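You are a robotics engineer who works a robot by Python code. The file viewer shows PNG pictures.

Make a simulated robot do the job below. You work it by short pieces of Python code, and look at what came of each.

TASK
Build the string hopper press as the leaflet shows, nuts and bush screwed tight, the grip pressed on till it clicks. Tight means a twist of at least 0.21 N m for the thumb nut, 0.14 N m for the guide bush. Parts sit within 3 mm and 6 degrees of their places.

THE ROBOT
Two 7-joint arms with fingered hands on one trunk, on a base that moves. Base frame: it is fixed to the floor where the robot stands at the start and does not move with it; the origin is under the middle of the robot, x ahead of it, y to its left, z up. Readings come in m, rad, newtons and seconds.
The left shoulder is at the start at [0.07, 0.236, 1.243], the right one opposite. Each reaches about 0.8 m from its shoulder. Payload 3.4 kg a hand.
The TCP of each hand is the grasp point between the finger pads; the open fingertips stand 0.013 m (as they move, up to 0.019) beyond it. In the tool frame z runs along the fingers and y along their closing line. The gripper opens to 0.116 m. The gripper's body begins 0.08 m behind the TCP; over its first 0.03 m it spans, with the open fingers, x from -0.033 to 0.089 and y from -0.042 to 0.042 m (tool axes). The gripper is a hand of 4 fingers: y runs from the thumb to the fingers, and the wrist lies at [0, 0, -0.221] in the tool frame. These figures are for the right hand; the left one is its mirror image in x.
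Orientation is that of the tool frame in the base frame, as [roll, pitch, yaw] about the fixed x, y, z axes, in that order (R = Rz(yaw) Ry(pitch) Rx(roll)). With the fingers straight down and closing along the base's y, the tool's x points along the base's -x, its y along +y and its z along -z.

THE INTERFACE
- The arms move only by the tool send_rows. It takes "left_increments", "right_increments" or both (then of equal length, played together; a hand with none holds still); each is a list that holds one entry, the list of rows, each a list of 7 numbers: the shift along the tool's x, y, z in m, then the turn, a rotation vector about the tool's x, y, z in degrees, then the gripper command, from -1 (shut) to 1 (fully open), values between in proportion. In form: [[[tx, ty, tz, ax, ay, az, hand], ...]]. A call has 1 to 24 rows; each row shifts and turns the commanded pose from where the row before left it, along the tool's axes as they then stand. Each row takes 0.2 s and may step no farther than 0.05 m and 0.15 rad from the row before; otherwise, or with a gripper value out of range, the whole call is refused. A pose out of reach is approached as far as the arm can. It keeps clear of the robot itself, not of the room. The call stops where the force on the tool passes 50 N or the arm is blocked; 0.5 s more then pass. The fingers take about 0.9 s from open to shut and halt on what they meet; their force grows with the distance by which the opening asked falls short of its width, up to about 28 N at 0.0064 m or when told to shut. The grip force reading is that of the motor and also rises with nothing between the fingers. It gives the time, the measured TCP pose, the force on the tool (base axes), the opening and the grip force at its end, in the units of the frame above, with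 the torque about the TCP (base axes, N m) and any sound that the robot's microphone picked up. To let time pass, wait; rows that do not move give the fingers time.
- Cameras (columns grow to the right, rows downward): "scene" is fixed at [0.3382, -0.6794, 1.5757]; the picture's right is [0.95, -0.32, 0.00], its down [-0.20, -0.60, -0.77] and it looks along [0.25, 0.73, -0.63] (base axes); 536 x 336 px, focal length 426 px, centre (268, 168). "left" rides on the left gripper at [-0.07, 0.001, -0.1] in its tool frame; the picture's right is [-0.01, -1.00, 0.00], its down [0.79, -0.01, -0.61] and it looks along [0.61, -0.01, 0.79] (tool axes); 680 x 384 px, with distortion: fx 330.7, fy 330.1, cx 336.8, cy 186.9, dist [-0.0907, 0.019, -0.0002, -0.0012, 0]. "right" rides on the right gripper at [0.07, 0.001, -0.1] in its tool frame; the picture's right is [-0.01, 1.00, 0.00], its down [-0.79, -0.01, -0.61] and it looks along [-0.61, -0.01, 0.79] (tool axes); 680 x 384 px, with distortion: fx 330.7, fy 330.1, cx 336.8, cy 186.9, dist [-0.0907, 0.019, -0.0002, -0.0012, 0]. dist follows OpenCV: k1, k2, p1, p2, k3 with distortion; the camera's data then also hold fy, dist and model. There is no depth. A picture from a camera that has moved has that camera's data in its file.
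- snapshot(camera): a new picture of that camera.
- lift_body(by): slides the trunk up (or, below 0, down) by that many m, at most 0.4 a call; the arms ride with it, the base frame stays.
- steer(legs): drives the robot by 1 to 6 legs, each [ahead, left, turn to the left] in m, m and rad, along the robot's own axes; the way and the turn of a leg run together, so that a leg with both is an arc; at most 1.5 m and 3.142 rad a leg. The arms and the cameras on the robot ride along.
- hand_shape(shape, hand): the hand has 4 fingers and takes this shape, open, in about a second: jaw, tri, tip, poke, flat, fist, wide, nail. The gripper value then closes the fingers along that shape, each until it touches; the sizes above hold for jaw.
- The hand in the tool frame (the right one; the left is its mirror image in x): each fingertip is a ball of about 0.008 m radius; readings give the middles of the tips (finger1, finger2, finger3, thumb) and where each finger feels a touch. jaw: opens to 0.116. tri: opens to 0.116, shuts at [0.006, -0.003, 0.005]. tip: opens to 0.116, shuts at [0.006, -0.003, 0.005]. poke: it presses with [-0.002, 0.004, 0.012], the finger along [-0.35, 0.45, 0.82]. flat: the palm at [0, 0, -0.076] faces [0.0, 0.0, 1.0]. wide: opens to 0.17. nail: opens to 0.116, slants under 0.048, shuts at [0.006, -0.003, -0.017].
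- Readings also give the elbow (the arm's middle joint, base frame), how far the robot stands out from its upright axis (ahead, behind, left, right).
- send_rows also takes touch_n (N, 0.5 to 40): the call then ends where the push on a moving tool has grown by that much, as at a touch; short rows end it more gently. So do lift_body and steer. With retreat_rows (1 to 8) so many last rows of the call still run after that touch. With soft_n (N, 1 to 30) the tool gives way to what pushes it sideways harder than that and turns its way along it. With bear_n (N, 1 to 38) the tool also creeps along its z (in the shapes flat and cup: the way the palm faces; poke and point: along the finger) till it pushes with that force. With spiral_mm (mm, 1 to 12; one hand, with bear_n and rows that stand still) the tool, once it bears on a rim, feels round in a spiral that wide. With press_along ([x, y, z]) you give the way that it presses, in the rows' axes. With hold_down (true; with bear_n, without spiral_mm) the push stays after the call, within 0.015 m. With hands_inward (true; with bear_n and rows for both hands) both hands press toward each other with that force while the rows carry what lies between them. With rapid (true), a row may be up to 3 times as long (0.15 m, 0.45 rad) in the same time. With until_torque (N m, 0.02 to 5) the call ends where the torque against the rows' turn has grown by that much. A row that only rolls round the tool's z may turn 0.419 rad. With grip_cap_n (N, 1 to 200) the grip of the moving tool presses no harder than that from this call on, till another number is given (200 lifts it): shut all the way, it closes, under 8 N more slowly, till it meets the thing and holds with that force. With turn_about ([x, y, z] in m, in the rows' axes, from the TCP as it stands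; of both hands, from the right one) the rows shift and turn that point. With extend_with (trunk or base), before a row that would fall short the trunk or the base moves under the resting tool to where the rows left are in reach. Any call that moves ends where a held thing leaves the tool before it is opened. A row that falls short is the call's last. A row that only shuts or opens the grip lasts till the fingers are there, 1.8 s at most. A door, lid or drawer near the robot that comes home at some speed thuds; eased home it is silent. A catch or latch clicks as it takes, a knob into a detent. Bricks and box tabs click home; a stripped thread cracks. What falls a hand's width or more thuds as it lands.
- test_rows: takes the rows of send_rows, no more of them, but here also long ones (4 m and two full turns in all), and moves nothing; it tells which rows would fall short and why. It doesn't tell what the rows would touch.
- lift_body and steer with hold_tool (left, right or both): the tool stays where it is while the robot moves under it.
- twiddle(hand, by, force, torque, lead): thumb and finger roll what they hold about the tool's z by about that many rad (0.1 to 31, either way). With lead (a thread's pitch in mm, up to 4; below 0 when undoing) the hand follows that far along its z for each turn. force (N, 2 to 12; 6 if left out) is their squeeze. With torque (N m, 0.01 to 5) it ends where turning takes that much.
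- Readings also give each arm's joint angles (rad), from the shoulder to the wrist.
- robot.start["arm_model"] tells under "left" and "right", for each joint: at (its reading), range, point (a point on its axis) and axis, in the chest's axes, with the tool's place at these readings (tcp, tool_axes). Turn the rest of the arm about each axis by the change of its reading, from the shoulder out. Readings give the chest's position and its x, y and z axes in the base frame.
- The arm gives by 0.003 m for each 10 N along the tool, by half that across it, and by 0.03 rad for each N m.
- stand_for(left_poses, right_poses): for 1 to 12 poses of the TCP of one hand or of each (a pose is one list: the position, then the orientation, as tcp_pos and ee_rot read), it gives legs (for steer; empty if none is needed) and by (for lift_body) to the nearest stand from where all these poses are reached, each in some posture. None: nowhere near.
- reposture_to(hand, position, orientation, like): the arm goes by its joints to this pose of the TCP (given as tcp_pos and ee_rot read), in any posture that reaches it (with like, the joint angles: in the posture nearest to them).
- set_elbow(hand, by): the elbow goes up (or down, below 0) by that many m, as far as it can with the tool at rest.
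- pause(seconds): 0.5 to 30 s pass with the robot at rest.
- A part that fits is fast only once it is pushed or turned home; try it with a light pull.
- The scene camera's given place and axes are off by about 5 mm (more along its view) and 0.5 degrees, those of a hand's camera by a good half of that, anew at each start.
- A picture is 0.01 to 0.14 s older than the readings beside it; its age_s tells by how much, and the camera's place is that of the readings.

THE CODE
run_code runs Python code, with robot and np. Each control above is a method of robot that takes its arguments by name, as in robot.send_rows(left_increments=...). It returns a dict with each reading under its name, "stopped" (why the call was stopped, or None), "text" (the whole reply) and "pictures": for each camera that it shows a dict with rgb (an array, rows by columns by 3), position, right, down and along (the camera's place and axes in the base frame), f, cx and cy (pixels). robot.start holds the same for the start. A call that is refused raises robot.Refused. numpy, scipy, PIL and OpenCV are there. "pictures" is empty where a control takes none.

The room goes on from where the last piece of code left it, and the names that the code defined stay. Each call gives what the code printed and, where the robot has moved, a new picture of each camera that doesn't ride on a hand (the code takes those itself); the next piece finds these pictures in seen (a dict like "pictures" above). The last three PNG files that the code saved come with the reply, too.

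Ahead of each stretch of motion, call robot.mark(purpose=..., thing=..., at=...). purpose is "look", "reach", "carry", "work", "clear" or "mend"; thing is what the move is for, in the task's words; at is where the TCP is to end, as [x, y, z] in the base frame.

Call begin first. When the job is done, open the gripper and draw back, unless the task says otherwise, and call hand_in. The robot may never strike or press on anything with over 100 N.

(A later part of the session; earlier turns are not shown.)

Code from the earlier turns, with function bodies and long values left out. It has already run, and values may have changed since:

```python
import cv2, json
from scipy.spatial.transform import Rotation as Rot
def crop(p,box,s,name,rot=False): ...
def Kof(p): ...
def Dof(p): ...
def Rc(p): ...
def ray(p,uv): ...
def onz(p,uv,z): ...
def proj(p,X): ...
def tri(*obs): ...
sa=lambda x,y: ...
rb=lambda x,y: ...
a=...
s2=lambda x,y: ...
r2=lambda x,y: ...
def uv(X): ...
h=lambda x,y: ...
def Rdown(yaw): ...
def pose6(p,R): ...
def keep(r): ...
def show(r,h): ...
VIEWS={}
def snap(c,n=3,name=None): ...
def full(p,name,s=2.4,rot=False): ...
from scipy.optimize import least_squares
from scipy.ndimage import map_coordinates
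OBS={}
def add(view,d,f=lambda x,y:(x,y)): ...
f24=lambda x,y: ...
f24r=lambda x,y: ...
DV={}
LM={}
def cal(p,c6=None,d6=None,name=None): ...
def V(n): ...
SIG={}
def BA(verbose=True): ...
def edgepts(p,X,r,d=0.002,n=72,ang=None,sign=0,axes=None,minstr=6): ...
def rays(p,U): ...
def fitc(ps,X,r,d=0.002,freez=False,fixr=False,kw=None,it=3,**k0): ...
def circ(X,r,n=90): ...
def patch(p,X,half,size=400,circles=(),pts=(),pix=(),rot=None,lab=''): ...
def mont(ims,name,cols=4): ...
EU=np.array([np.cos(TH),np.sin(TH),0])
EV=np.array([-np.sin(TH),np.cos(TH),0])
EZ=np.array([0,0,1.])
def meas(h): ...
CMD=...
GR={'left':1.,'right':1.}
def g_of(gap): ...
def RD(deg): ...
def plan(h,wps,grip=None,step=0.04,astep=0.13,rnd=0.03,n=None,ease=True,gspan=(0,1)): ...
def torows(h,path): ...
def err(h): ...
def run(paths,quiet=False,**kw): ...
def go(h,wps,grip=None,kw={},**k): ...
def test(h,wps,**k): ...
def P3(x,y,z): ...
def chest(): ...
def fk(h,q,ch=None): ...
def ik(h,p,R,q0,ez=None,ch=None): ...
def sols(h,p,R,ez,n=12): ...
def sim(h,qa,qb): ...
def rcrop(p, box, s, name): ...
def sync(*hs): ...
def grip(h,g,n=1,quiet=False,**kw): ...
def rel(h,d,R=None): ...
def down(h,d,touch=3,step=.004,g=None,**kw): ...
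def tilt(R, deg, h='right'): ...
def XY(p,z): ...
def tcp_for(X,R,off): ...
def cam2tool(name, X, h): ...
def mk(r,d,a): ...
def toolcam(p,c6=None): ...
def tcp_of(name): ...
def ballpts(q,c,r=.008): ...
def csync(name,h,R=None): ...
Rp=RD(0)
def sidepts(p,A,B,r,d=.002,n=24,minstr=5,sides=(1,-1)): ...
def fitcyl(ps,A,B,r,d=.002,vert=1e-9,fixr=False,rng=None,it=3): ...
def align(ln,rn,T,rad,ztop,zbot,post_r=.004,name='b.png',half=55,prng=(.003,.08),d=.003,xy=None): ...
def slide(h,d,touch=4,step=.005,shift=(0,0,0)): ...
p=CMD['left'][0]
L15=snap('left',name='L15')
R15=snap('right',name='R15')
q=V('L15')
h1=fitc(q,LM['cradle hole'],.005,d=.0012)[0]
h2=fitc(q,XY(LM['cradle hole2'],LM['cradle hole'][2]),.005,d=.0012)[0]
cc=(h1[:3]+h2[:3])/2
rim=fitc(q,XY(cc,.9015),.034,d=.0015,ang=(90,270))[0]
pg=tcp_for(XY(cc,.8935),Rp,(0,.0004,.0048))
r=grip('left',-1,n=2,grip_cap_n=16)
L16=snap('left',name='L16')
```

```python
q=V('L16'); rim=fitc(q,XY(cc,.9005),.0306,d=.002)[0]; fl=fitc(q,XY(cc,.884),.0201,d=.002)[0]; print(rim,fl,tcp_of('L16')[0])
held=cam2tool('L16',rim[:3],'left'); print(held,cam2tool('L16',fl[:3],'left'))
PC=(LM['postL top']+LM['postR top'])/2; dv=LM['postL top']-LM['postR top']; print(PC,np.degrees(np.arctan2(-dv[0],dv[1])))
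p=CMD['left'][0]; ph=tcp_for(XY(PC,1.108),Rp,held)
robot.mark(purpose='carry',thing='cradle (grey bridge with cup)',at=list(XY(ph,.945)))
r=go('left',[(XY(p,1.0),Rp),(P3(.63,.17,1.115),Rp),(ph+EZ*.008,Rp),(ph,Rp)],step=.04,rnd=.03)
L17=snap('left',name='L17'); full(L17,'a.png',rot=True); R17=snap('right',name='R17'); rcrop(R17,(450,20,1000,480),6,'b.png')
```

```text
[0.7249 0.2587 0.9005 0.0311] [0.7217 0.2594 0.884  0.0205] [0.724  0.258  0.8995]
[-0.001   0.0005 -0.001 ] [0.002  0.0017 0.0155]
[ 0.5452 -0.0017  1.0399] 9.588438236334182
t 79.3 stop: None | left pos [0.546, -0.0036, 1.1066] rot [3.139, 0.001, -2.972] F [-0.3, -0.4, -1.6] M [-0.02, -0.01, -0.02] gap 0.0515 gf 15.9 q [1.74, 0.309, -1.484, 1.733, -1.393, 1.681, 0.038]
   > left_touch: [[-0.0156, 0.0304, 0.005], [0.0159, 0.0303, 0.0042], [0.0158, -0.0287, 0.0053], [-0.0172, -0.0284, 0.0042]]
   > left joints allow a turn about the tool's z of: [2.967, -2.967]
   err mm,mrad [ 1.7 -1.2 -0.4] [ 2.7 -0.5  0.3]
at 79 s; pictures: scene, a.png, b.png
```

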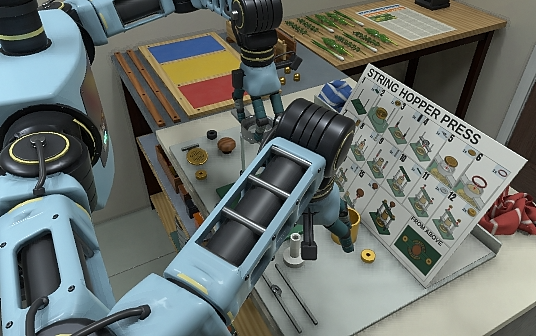

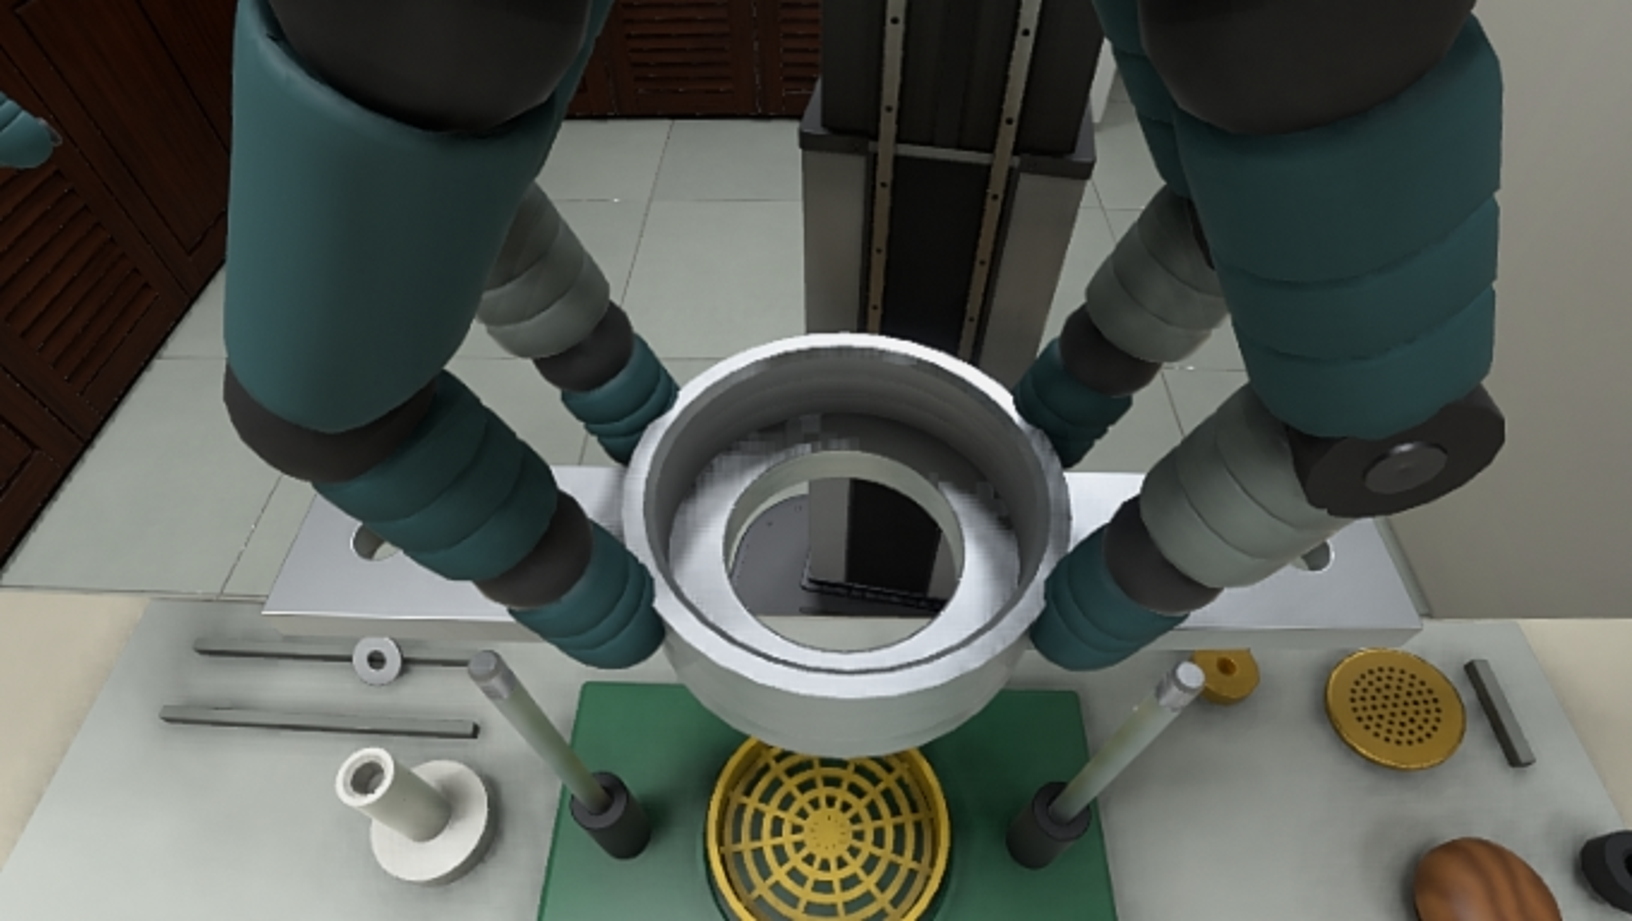

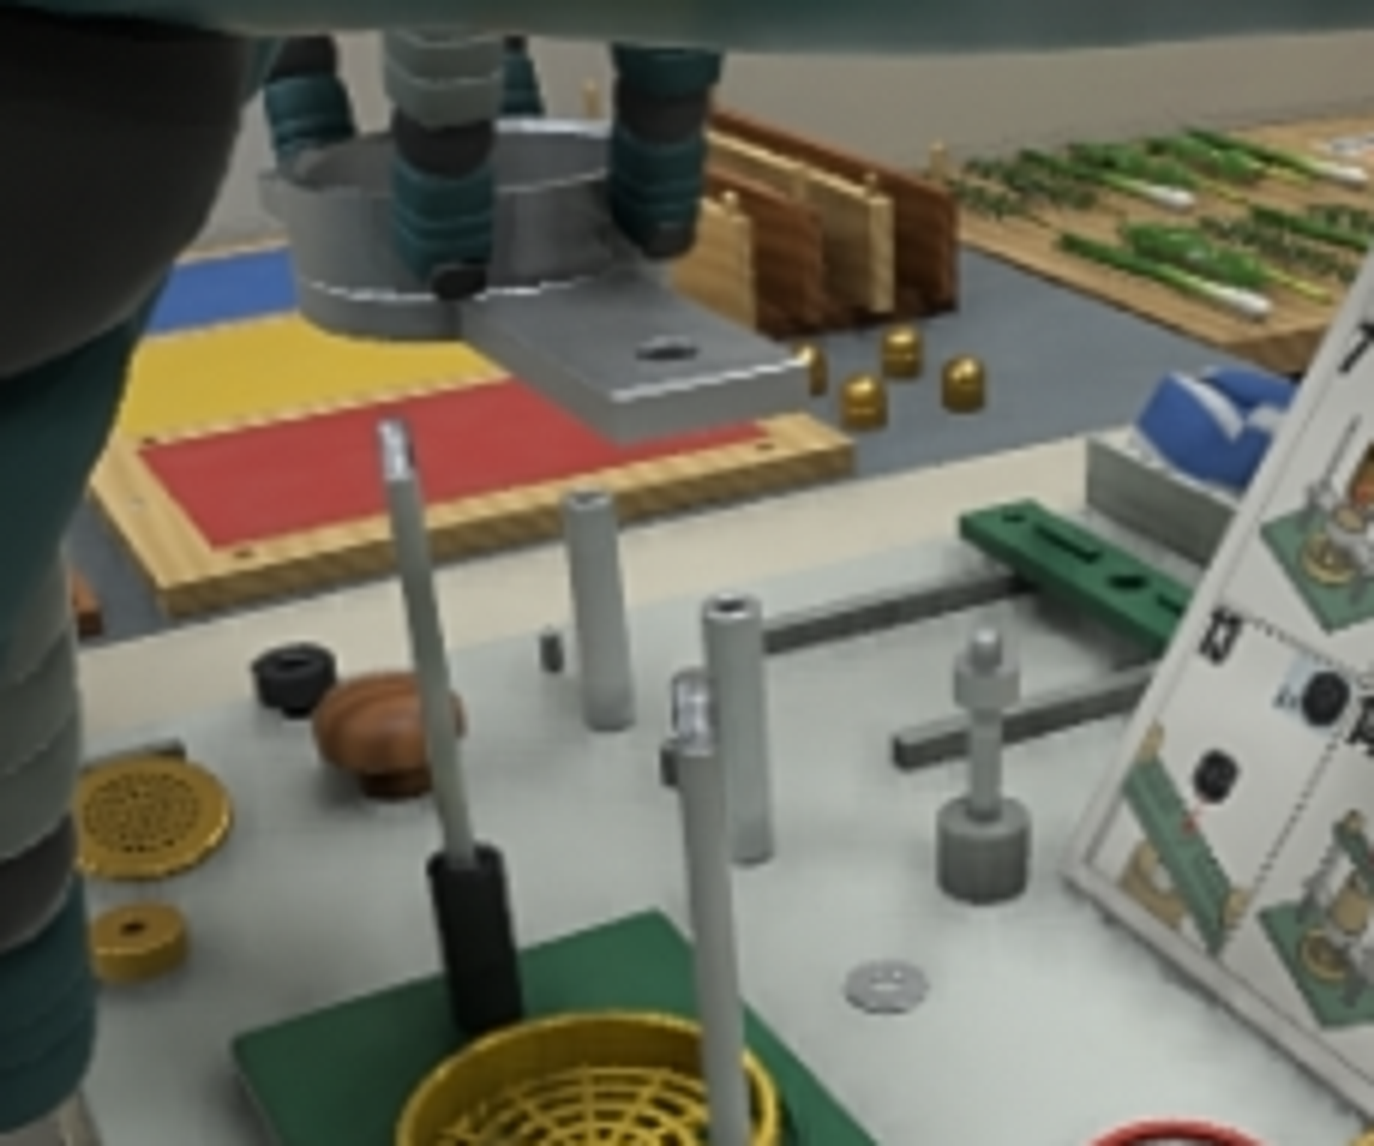

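```python
add('L17',{'postL top':(1189,676),'postR top':(483,664),'washer1':(377,659),'piston top':(364,776),'disc':(1395,709),'mat2':(827,833),'nutL':(1226,666)},f24r)
for (v,k),o in list(OBS.items()):
    if v=='R8' and k not in('blk1','blk2','cradle hole'): OBS['R17',k]=o; SIG['R17',k]=SIG.get((v,k),.5)
BA(False); q=V('L17'); tp,Rt=tcp_of('L17'); print(tp,DV['L17'],LM['postL top'],LM['postR top'])
def pair(q,ua,ub,z0,D=.16):
    a=onz(q,ua,z0); b=onz(q,ub,z0); s=D/np.linalg.norm(a-b); o=q['position']; return o+(a-o)*s,o+(b-o)*s
zh=tp[2]-.0155
hl,E1,e1=fitc(q,onz(q,f24r(1311,556),zh),.0049,d=.001,ang=(-40,130),fixr=True); hr,E2,e2=fitc(q,onz(q,f24r(378,543),zh),.0049,d=.001,ang=(-130,50),fixr=True)
HL,HR=pair(q,proj(q,hl[:3])[0],proj(q,hr[:3])[0],zh); print('holes',HL,HR,e1,e2)
PL,PR=pair(q,f24r(1189,676),f24r(483,664),1.04); print('posts',PL,PR)
fr=lambda x,y:(680-int(680-450/2.4)*0-0,0)
ims=[patch(q,hl,18,400,circles=[hl],pix=E1[0],rot=True),patch(q,hr,18,400,circles=[hr],pix=E2[0],rot=True),patch(q,PL,14,400,circles=[np.r_[PL,.003],np.r_[PL-EZ*.0015,.004]],rot=True),patch(q,PR,14,400,circles=[np.r_[PR,.003],np.r_[PR-EZ*.0015,.004]],rot=True)]
qr=V('R17'); ims+=[patch(qr,HR,25,400,circles=[np.r_[HR,.0049]],rot=True),patch(qr,PR,25,400,circles=[np.r_[PR,.004]],rot=True),patch(qr,PL,25,400,circles=[np.r_[PL,.004]],rot=True)]
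mont(ims,'a.png',4)
print('L',(PL-HL)*1000,'R',(PR-HR)*1000)
```

```text
[ 0.5459 -0.0033  1.1077] [ 0.0008  0.0007 -0.0001  0.001  -0.0018 -0.0003] [0.5317 0.077  1.0397] [ 0.5583 -0.0808  1.0402]
holes [0.5312 0.0769 1.0933] [ 0.5585 -0.0808  1.0933] 0.14937826201581667 0.26714037392229073
posts [0.5319 0.0769 1.0399] [ 0.5583 -0.0809  1.0399]
L [  0.687    0.0494 -53.3372] R [ -0.1863  -0.0994 -53.3372]
at 79 s; pictures: a.png
```

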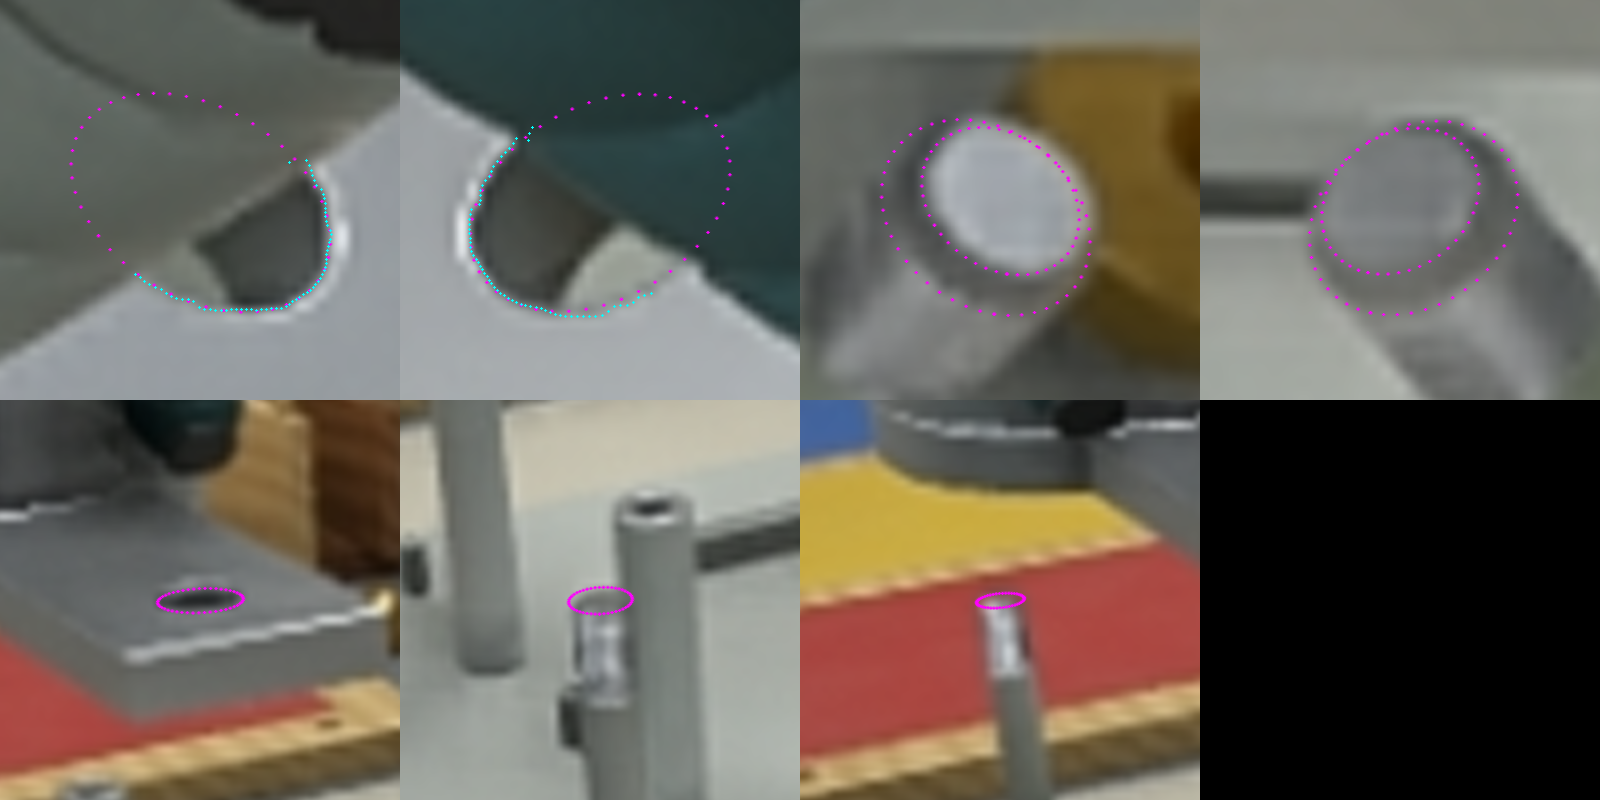

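```python
Rq=Rot.from_euler('z',-.0035).as_matrix()@Rp
r=go('left',[rel('left',(.0001,0,-.038),Rq)],step=.025)
r=slide('left',.028,touch=4,step=.004)
L18=snap('left',name='L18'); full(L18,'a.png',rot=True); R18=snap('right',name='R18'); rcrop(R18,(450,20,1000,480),6,'b.png')
```

```text
t 80.7 stop: None | left pos [0.5431, -0.0044, 1.0695] rot [3.14, -0.001, -2.972] F [-1.4, 0.4, -2.1] M [0.03, 0.01, 0.01] gap 0.0515 gf 16.3 q [1.681, 0.319, -1.536, 1.772, -1.459, 1.618, 0.052]
   > left_touch: [[-0.0161, 0.0304, 0.0045], [0.016, 0.031, 0.0042], [0.0157, -0.0291, 0.0049], [-0.0163, -0.0272, 0.0033]]
   > left joints allow a turn about the tool's z of: [2.967, -2.967]
   err mm,mrad [-1.3 -2.   0.5] [1.4 1.3 3.8]
t 82.0 stop: stopped in row 4 (left hand): the force on the tool changed by as much as was asked; the commanded pose now lies on the row's line, as far along as the tool got | left pos [0.5434, -0.0024, 1.0611] rot [3.14, 0.001, -2.972] F [0.2, -0.4, 0.3] M [0.01, 0.0, 0.0] gap 0.0515 gf 15.9 q [1.669, 0.318, -1.546, 1.773, -1.473, 1.606, 0.054]
   > left_touch: [[-0.0167, 0.0303, 0.0047], [0.0163, 0.031, 0.0041], [0.016, -0.0289, 0.005], [-0.0162, -0.0279, 0.0039]]
   > left joints allow a turn about the tool's z of: [2.967, -2.967]
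   > stopped in row 4 (left hand): the force on the tool changed by as much as was asked; the commanded pose now lies on the row's line, as far along as the tool got
   err mm,mrad [-1.  -0.  20.1] [ 1.7 -0.7  3.8]
at 82 s; pictures: scene, a.png, b.png
```

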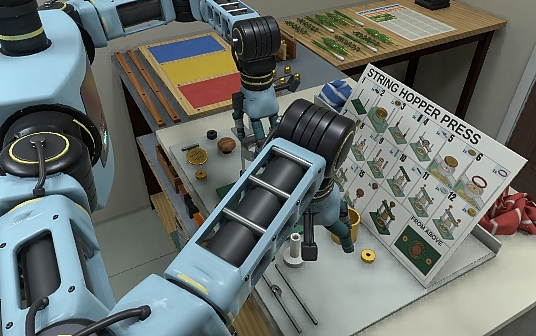

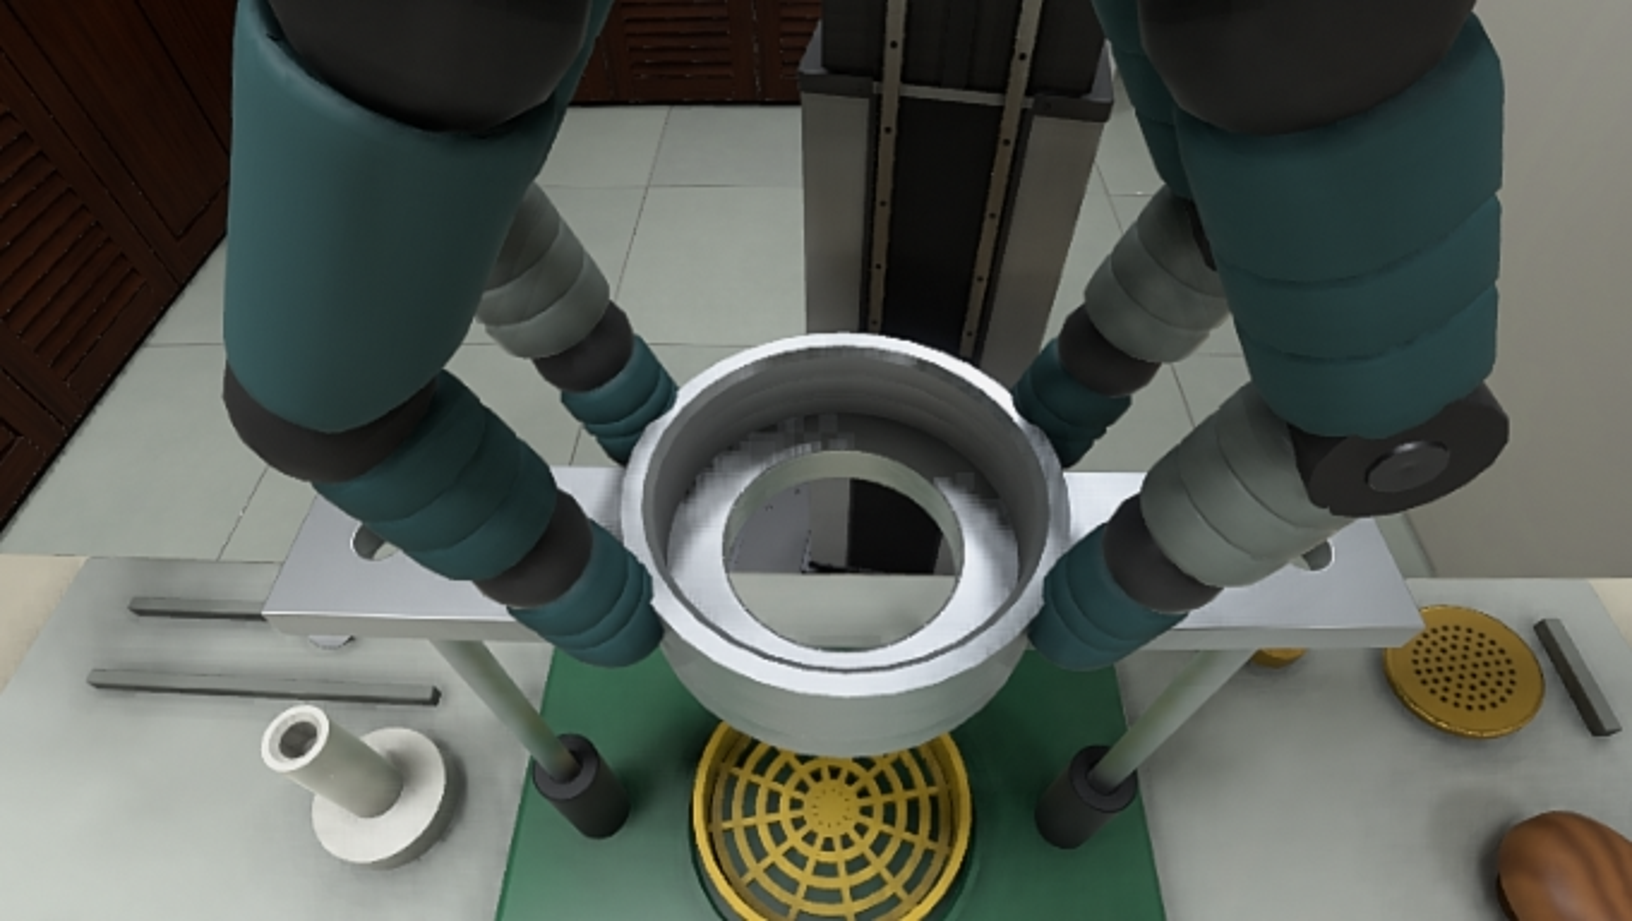

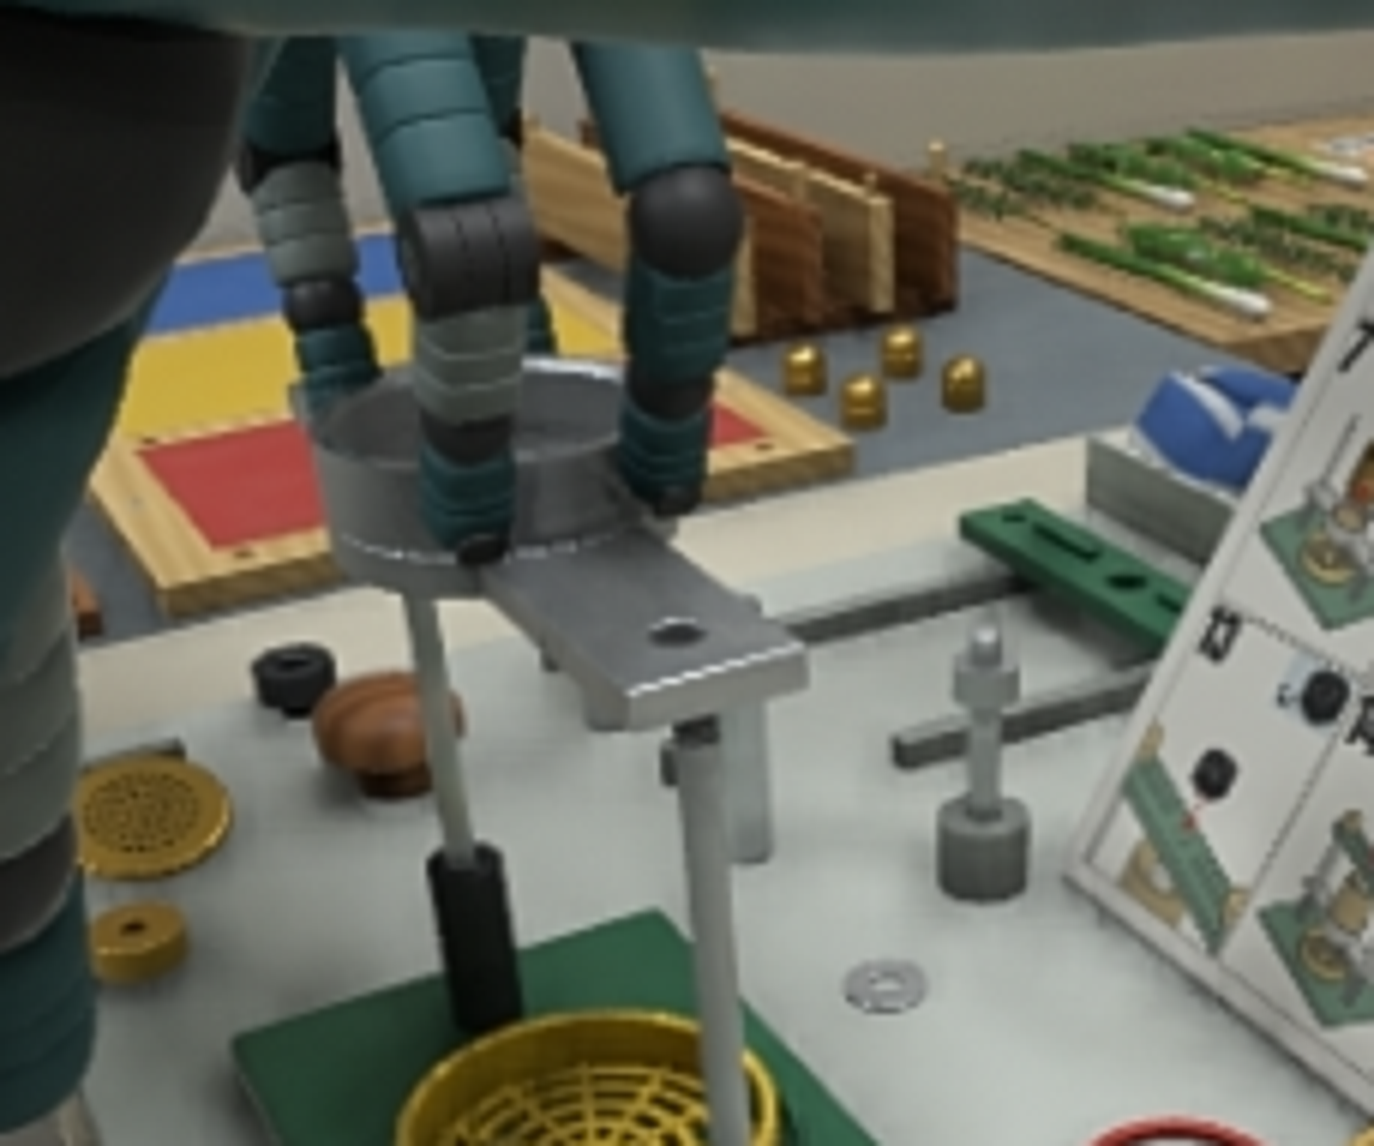

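```python
def track(src,dst,names,half=9,search=12):
    """carry landmark pixels from one view to a like view by matching patches warped over the landmark's level plane"""
    a=V(src); b=V(dst); out={}
    for k in names:
        X=LM[k]; c=proj(b,X)[0]; g=np.mgrid[-half:half+1,-half:half+1][::-1].reshape(2,-1).T
        if not(half+3<c[0]<677-half and half+3<c[1]<381-half): continue
        D=rays(b,c+g); Q=b['position']+D*((X[2]-b['position'][2])/D[:,2])[:,None]
        U=proj(a,Q)+(OBS[src,k]-proj(a,X)[0])
        t=np.stack([map_coordinates(a['acc'][...,i],[U[:,1],U[:,0]],order=1,mode='nearest') for i in range(3)],-1).reshape(2*half+1,2*half+1,3).astype(np.float32)
        w=cv2.getRectSubPix(b['acc'].astype(np.float32),(2*(half+search)+1,)*2,(float(c[0]),float(c[1])))
        m=cv2.matchTemplate(w,t,cv2.TM_CCOEFF_NORMED); i,j=np.unravel_index(m.argmax(),m.shape)
        if m.max()<.8 or i in(0,2*search) or j in(0,2*search): continue
        f=lambda y0,y1,y2:.5*(y0-y2)/(y0-2*y1+y2)
        OBS[dst,k]=c+[j-search+f(*m[i,j-1:j+2]),i-search+f(*m[i-1:i+2,j])]; out[k]=round(float(m.max()),2)
    return out
def pnp(name,sp=.0012,sr=.0015):
    ks=[k for v,k in OBS if v==name and k in LM]; X=np.array([LM[k] for k in ks]); U=np.array([OBS[name,k] for k in ks])
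    s=least_squares(lambda d:np.r_[((proj(cal(VIEWS[name],None,d),X)-U)/.4).ravel(),d[:3]/sp,d[3:]/sr],np.zeros(6),x_scale=.001,loss='soft_l1')
    DV[name]=s.x; return (s.x*1000).round(1),np.abs(s.fun[:-6]).max().round(1)*.4
print(track('L17','L18',['piston top','mat2','disc']),pnp('L18'))
print(track('R17','R18',['piston top','mat2','disc','barrel top','nutR','washer1','washer2','ring','base BR','base FR','base FL','nutL']),pnp('R18'))
q=V('L18'); tp,Rt=tcp_of('L18'); print(tp)
zh=tp[2]-.0145
hl,E1,e1=fitc(q,onz(q,f24r(1311,556),zh),.0049,d=.001,ang=(-40,130),fixr=True); hr,E2,e2=fitc(q,onz(q,f24r(378,543),zh),.0049,d=.001,ang=(-130,50),fixr=True)
HL,HR=pair(q,proj(q,hl[:3])[0],proj(q,hr[:3])[0],zh); print('holes',HL,HR,e1,e2)
for T,H in((LM['postL top'],HL),(LM['postR top'],HR)):
    post,E,e=fitcyl([q,V('R18')],T-EZ*.04,T-EZ*.10,.004,vert=1e4,fixr=True); print(T,post[0],e,(T-H)*1000)
f6=lambda x,y:(int(680-450/2.4)-x/6-.5,int(384-20/2.4)-y/6-.5)
print(tri((q,proj(q,hr[:3])[0]),(V('R18'),f6(678,633))))
```

```text
{'piston top': 0.98, 'mat2': 0.83, 'disc': 0.93} (array([ 1. ,  1.7,  0.2,  0.4, -0.3,  0.7]), np.float64(0.24))
{'piston top': 0.96, 'mat2': 0.94, 'disc': 0.93, 'barrel top': 0.98, 'nutR': 0.96, 'washer1': 0.98, 'washer2': 0.98, 'ring': 0.98, 'base BR': 0.99, 'base FR': 0.98, 'base FL': 0.99, 'nutL': 0.96} (array([ 0.8,  0. , -0.2,  0.2, -0.4, -0.6]), np.float64(1.8800000000000001))
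[ 0.5438 -0.0036  1.0624]
holes [0.5292 0.0765 1.0481] [ 0.5565 -0.0812  1.0481] 0.11490222820778453 0.2623356814255139
[0.5317 0.077  1.0397] [0.5318 0.0778 0.9997] 0.08612452762810525 [ 2.5741  0.4716 -8.3518]
[ 0.5583 -0.0808  1.0402] [ 0.5588 -0.0799  1.0002] 0.15275575066044655 [ 1.883   0.3545 -7.9156]
(array([ 0.5564, -0.0813,  1.0479]), [np.float64(0.1), np.float64(0.1)])
at 82 s; pictures: none, as the robot has not moved
```

```python
Rq=Rot.from_euler('z',-.003).as_matrix()@Rq0 if False else Rot.from_euler('z',-.003).as_matrix()@CMD['left'][1]
p=CMD['left'][0]; d=P3(.0021,.0005,0)
r=run({'left':[(p+d*.6+EZ*.0015,Rq,-1),(p+d+EZ*.0015,Rq,-1),(p+d+EZ*.0005,Rq,-1)]+[(p+d-EZ*.003*(i+1),Rq,-1) for i in range(8)]},touch_n=4)
CMD['left']=(CMD['left'][0],Rq)
L19=snap('left',name='L19'); full(L19,'a.png',rot=True); R19=snap('right',name='R19'); rcrop(R19,(450,20,1000,480),6,'b.png')
```

```text
t 84.5 stop: stopped in row 10 (left hand): the force on the tool changed by as much as was asked; the commanded pose now lies on the row's line, as far along as the tool got | left pos [0.5455, -0.0044, 1.0481] rot [3.139, -0.001, -2.972] F [0.6, -0.5, -2.4] M [0.01, -0.02, -0.03] gap 0.0515 gf 16.3 q [1.648, 0.318, -1.564, 1.772, -1.496, 1.587, 0.051]
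   > left_touch: [[-0.0159, 0.0299, 0.004], [0.0155, 0.0314, 0.0035], [0.0164, -0.029, 0.0053], [-0.0172, -0.0279, 0.0033]]
   > left joints allow a turn about the tool's z of: [2.967, -2.967]
   > stopped in row 10 (left hand): the force on the tool changed by as much as was asked; the commanded pose now lies on the row's line, as far along as the tool got
   err mm,mrad [ 0.  -2.5 11. ] [2.4 1.4 6.8]
at 84 s; pictures: scene, a.png, b.png
```

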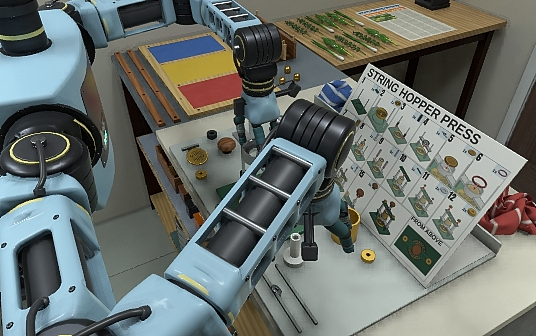

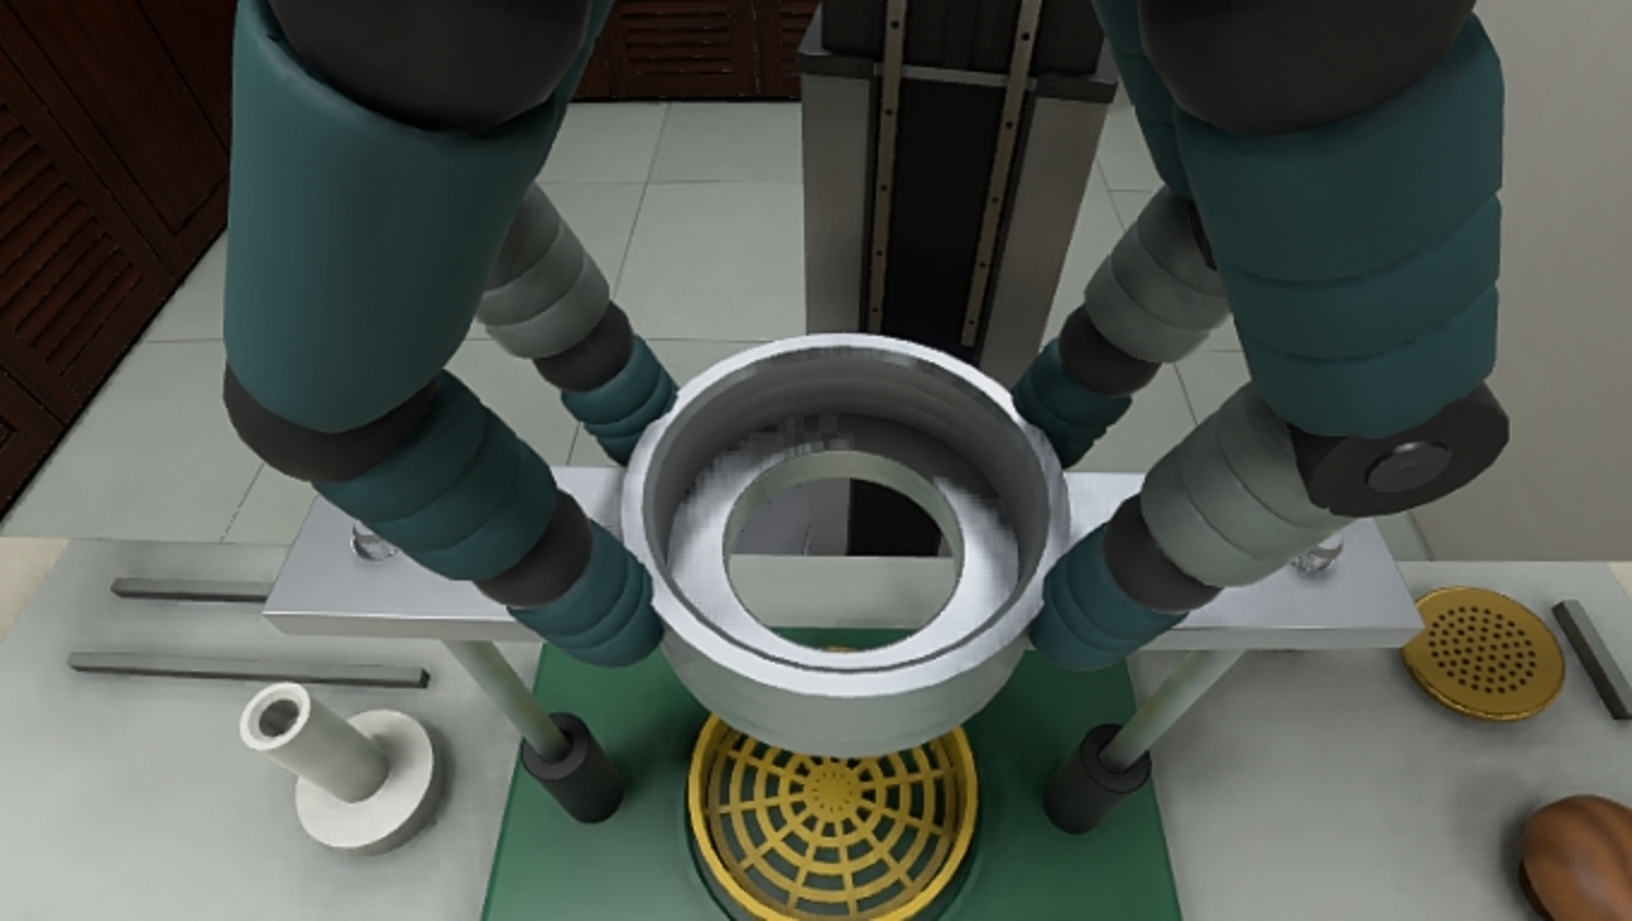

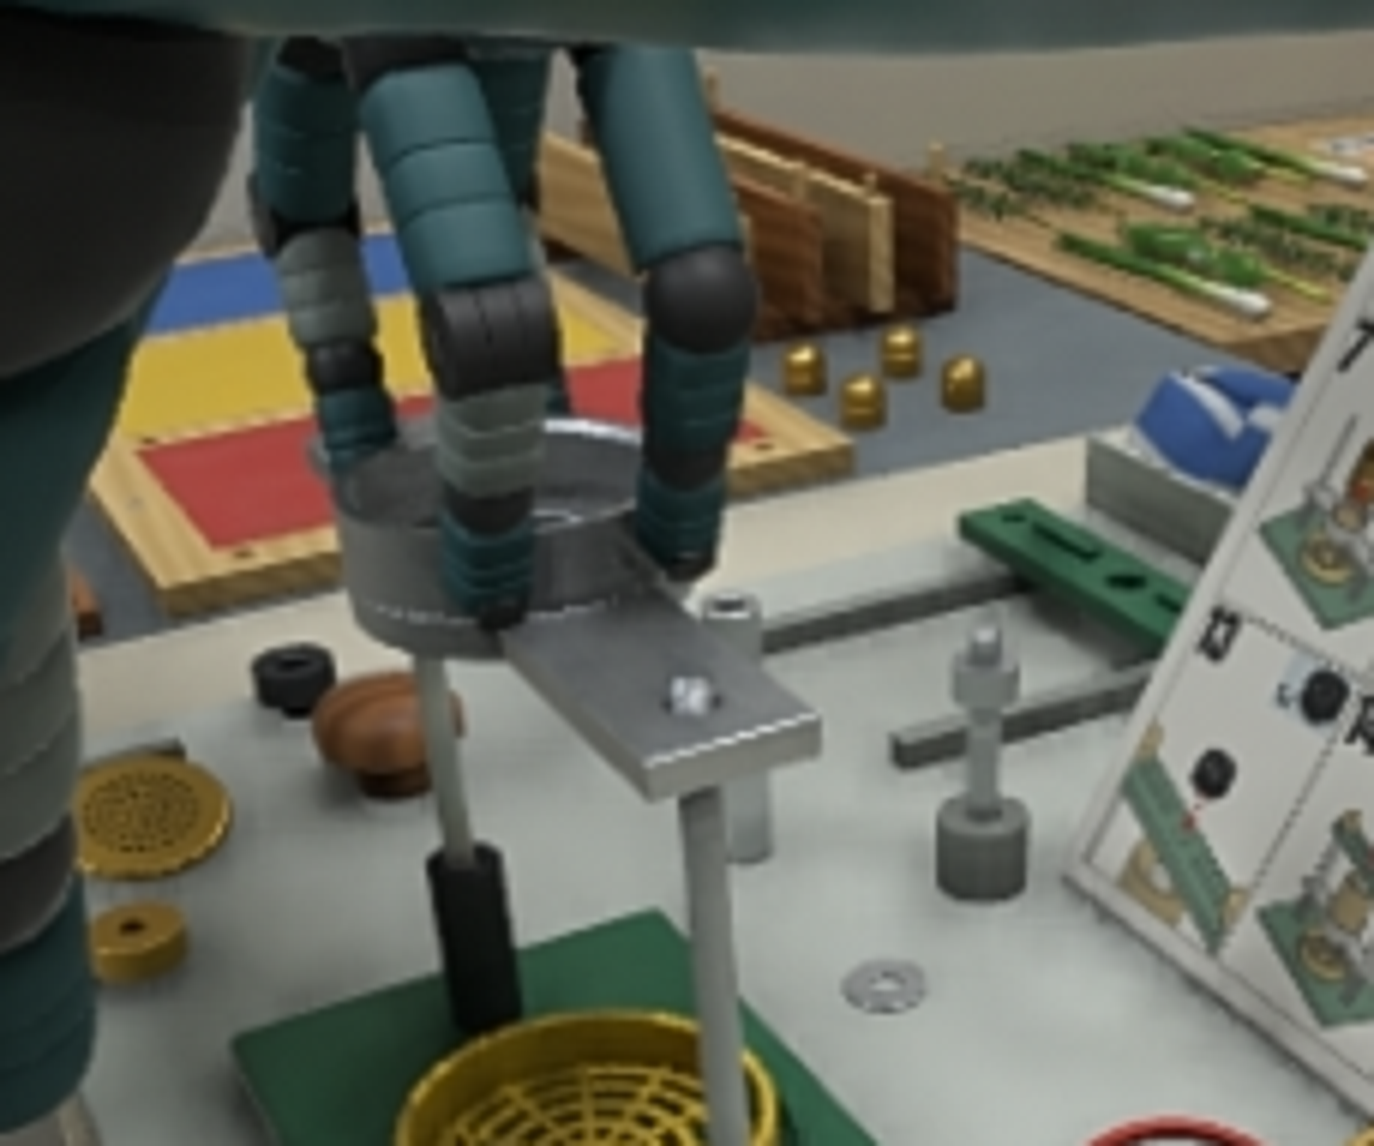

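```python
p,R=CMD['left']
try:
    r=run({'left':[(p-EZ*.005*(i+1),R,-1) for i in range(22)]},touch_n=8,soft_n=2)
except robot.Refused as e:
    print('refused',e); r=slide('left',.11,touch=8)
CMD['left']=(CMD['left'][0],R)
L20=snap('left',name='L20'); full(L20,'a.png',rot=True); R20=snap('right',name='R20'); rcrop(R20,(480,160,1000,680),5,'b.png')
```

```text
t 89.5 stop: stopped in row 22 (left hand): the force on the tool changed by as much as was asked; the commanded pose now lies on the row's line, as far along as the tool got | left pos [0.5467, -0.0035, 0.9467] rot [3.139, -0.001, -2.972] F [-0.1, 0.2, 0.7] M [0.02, 0.01, -0.01] gap 0.0515 gf 16.0 q [1.489, 0.302, -1.71, 1.738, -1.679, 1.424, 0.045]
   > left_touch: [[-0.016, 0.0308, 0.0033], [0.0168, 0.0322, 0.0041], [0.0161, -0.0283, 0.0056], [-0.0173, -0.0286, 0.0046]]
   > left joints allow a turn about the tool's z of: [2.967, -2.967]
   > stopped in row 22 (left hand): the force on the tool changed by as much as was asked; the commanded pose now lies on the row's line, as far along as the tool got
   err mm,mrad [1.2 0.9 8.6] [2.4 1.4 6.8]
at 90 s; pictures: scene, a.png, b.png
```

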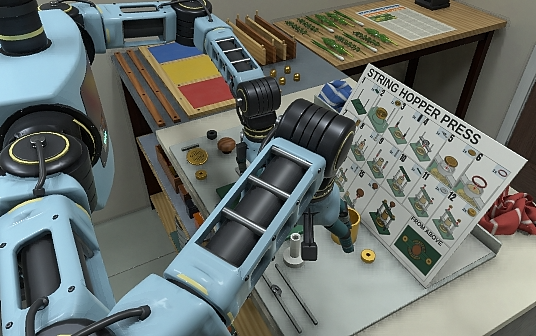

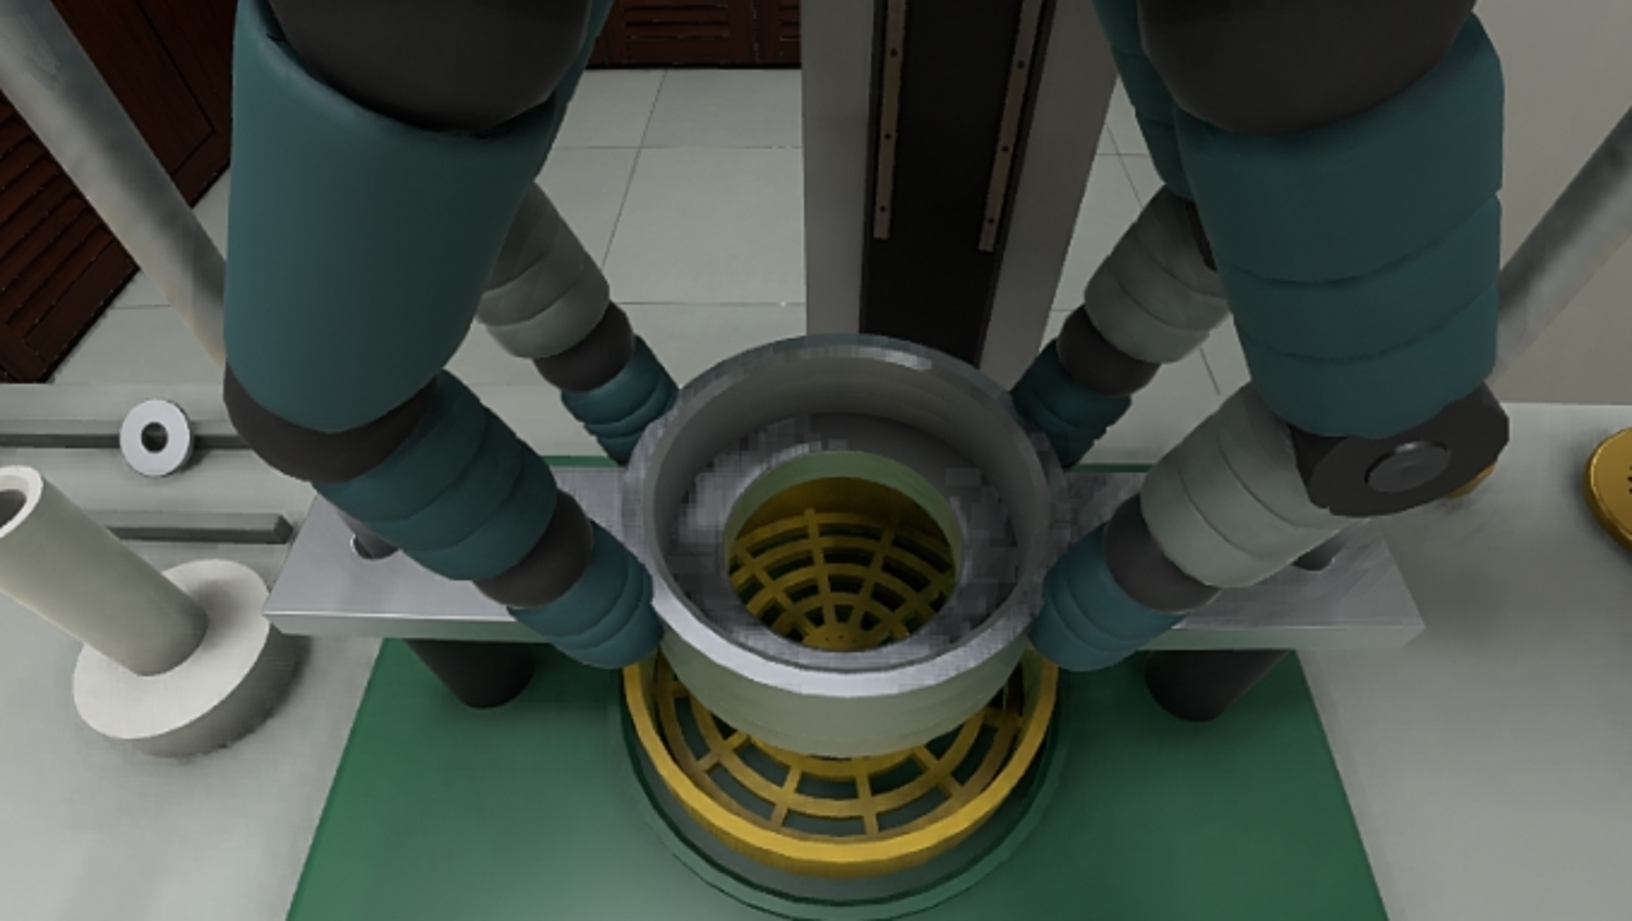

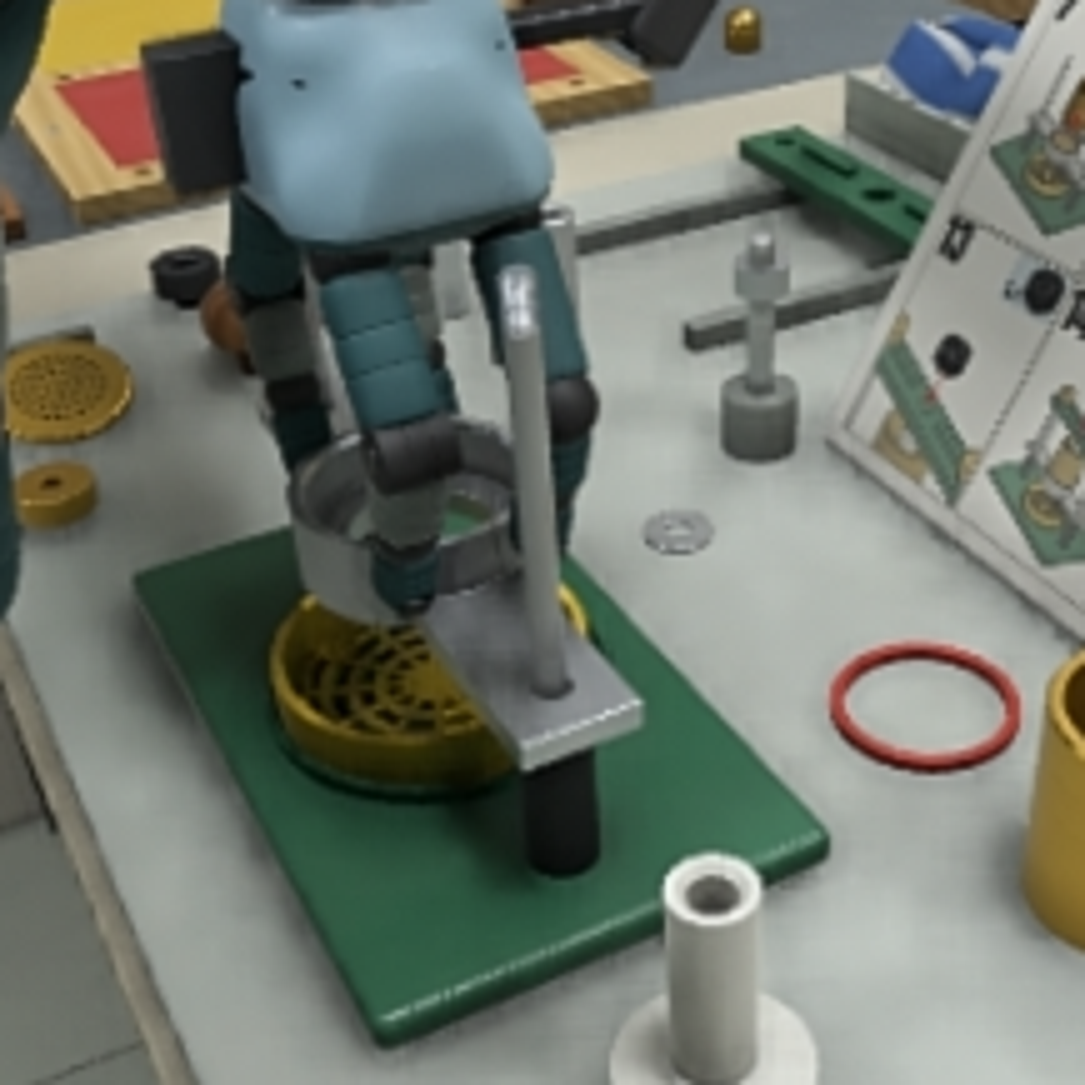

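```python
def axes_of(n):
    n=np.array(n)/np.linalg.norm(n); ex=np.cross([0,1,0],n); ex/=np.linalg.norm(ex); return ex,np.cross(n,ex),n
def blobs(q,X,R,thr=25):
    c=proj(q,X)[0]; g=q['acc'].mean(2).astype(np.float32); d=cv2.medianBlur(q['rgb'],7).mean(2)-cv2.GaussianBlur(g,(0,0),.6)
    from scipy.ndimage import maximum_filter
    rp=R*q['f']/np.linalg.norm(X-q['position']); out=[]
    for i,j in zip(*np.nonzero((d==maximum_filter(d,3))&(d>thr))):
        if np.hypot(j-c[0],i-c[1])<rp*1.3 and 1<i<382 and 1<j<678:
            w=np.clip(d[i-1:i+2,j-1:j+2],0,None); yy,xx=np.mgrid[-1:2,-1:2]; out.append([j+(w*xx).sum()/w.sum(),i+(w*yy).sum()/w.sum()])
    return np.array(out)
vs=['L0','L9','L10','L12','L17','L19']
print(track('L17','L12',['piston top','mat2','disc','washer1']),pnp('L12'),track('L18','L19',['piston top','mat2','disc']),pnp('L19'))
D0=LM['disc']; B={v:blobs(V(v),D0,.019) for v in vs}; print({v:len(B[v]) for v in vs})
def planepts(v,c,n):
    q=V(v); D=rays(q,B[v]); t=((c-q['position'])@n)/(D@n); return q['position']+D*t[:,None]
def cost(x):
    n=axes_of([x[0],x[1],1])[2]; c=D0+EZ*x[2]; P0=planepts('L0',c,n); P0=P0[np.linalg.norm(P0-c,axis=1)<.02]; o=[]
    for v in vs[1:]:
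        Q=planepts(v,c,n); d=P0[:,None]-Q[None]; j=np.linalg.norm(d,axis=2).argmin(1); e=d[np.arange(len(P0)),j]; e=e-np.median(e,0); o.append(e.ravel())
    return np.concatenate(o)/.0002
best=min((least_squares(cost,[a,b,0],loss='cauchy',x_scale=[.01,.01,.001]) for a in(-.1,0,.1) for b in(-.35,-.2,0,.2)),key=lambda s:s.cost); print(best.x,best.cost)
DN=axes_of([best.x[0],best.x[1],1])[2]; print('normal',DN,'u,v',DN@EU,DN@EV,'tilt',np.degrees(np.arccos(DN[2])),D0)
ex,ey,_=axes_of(DN); a=np.linspace(0,2*np.pi,50); ring=lambda c,r:c+r*(np.cos(a)[:,None]*ex+np.sin(a)[:,None]*ey)
mont([patch(V(v),D0,hf,520,pix=np.vstack([proj(V(v),ring(D0,.028)),proj(V(v),ring(D0-DN*.006,.028))[::2]]),lab=v) for v,hf in(('L0',40),('L9',55),('L10',65),('L12',40),('L15',32),('S1',18))],'a.png',3)
```

```text
{'piston top': 0.96, 'mat2': 0.9, 'washer1': 0.91} (array([ 0.4,  0.4,  1. , -0.3, -0.1,  0.2]), np.float64(0.2)) {'piston top': 0.98, 'mat2': 0.92, 'disc': 0.9} (array([ 1.2,  0.2,  0.2, -0.2, -0.4,  1.3]), np.float64(0.4))
{'L0': 61, 'L9': 61, 'L10': 61, 'L12': 61, 'L17': 57, 'L19': 53}
Traceback (most recent call last):
  File "code47", line 22, in <module>
    best=min((least_squares(cost,[a,b,0],loss='cauchy',x_scale=[.01,.01,.001]) for a in(-.1,0,.1) for b in(-.35,-.2,0,.2)),key=lambda s:s.cost); print(best.x,best.cost)
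  File "code47", line 22, in <genexpr>
    best=min((least_squares(cost,[a,b,0],loss='cauchy',x_scale=[.01,.01,.001]) for a in(-.1,0,.1) for b in(-.35,-.2,0,.2)),key=lambda s:s.cost); print(best.x,best.cost)
              ~~~~~~~~~~~~~^^^^^^^^^^^^^^^^^^^^^^^^^^^^^^^^^^^^^^^^^^^^^^^^^^^
ValueError: could not broadcast input array from shape (900,) into shape (915,)
at 90 s; pictures: none, as the robot has not moved
```

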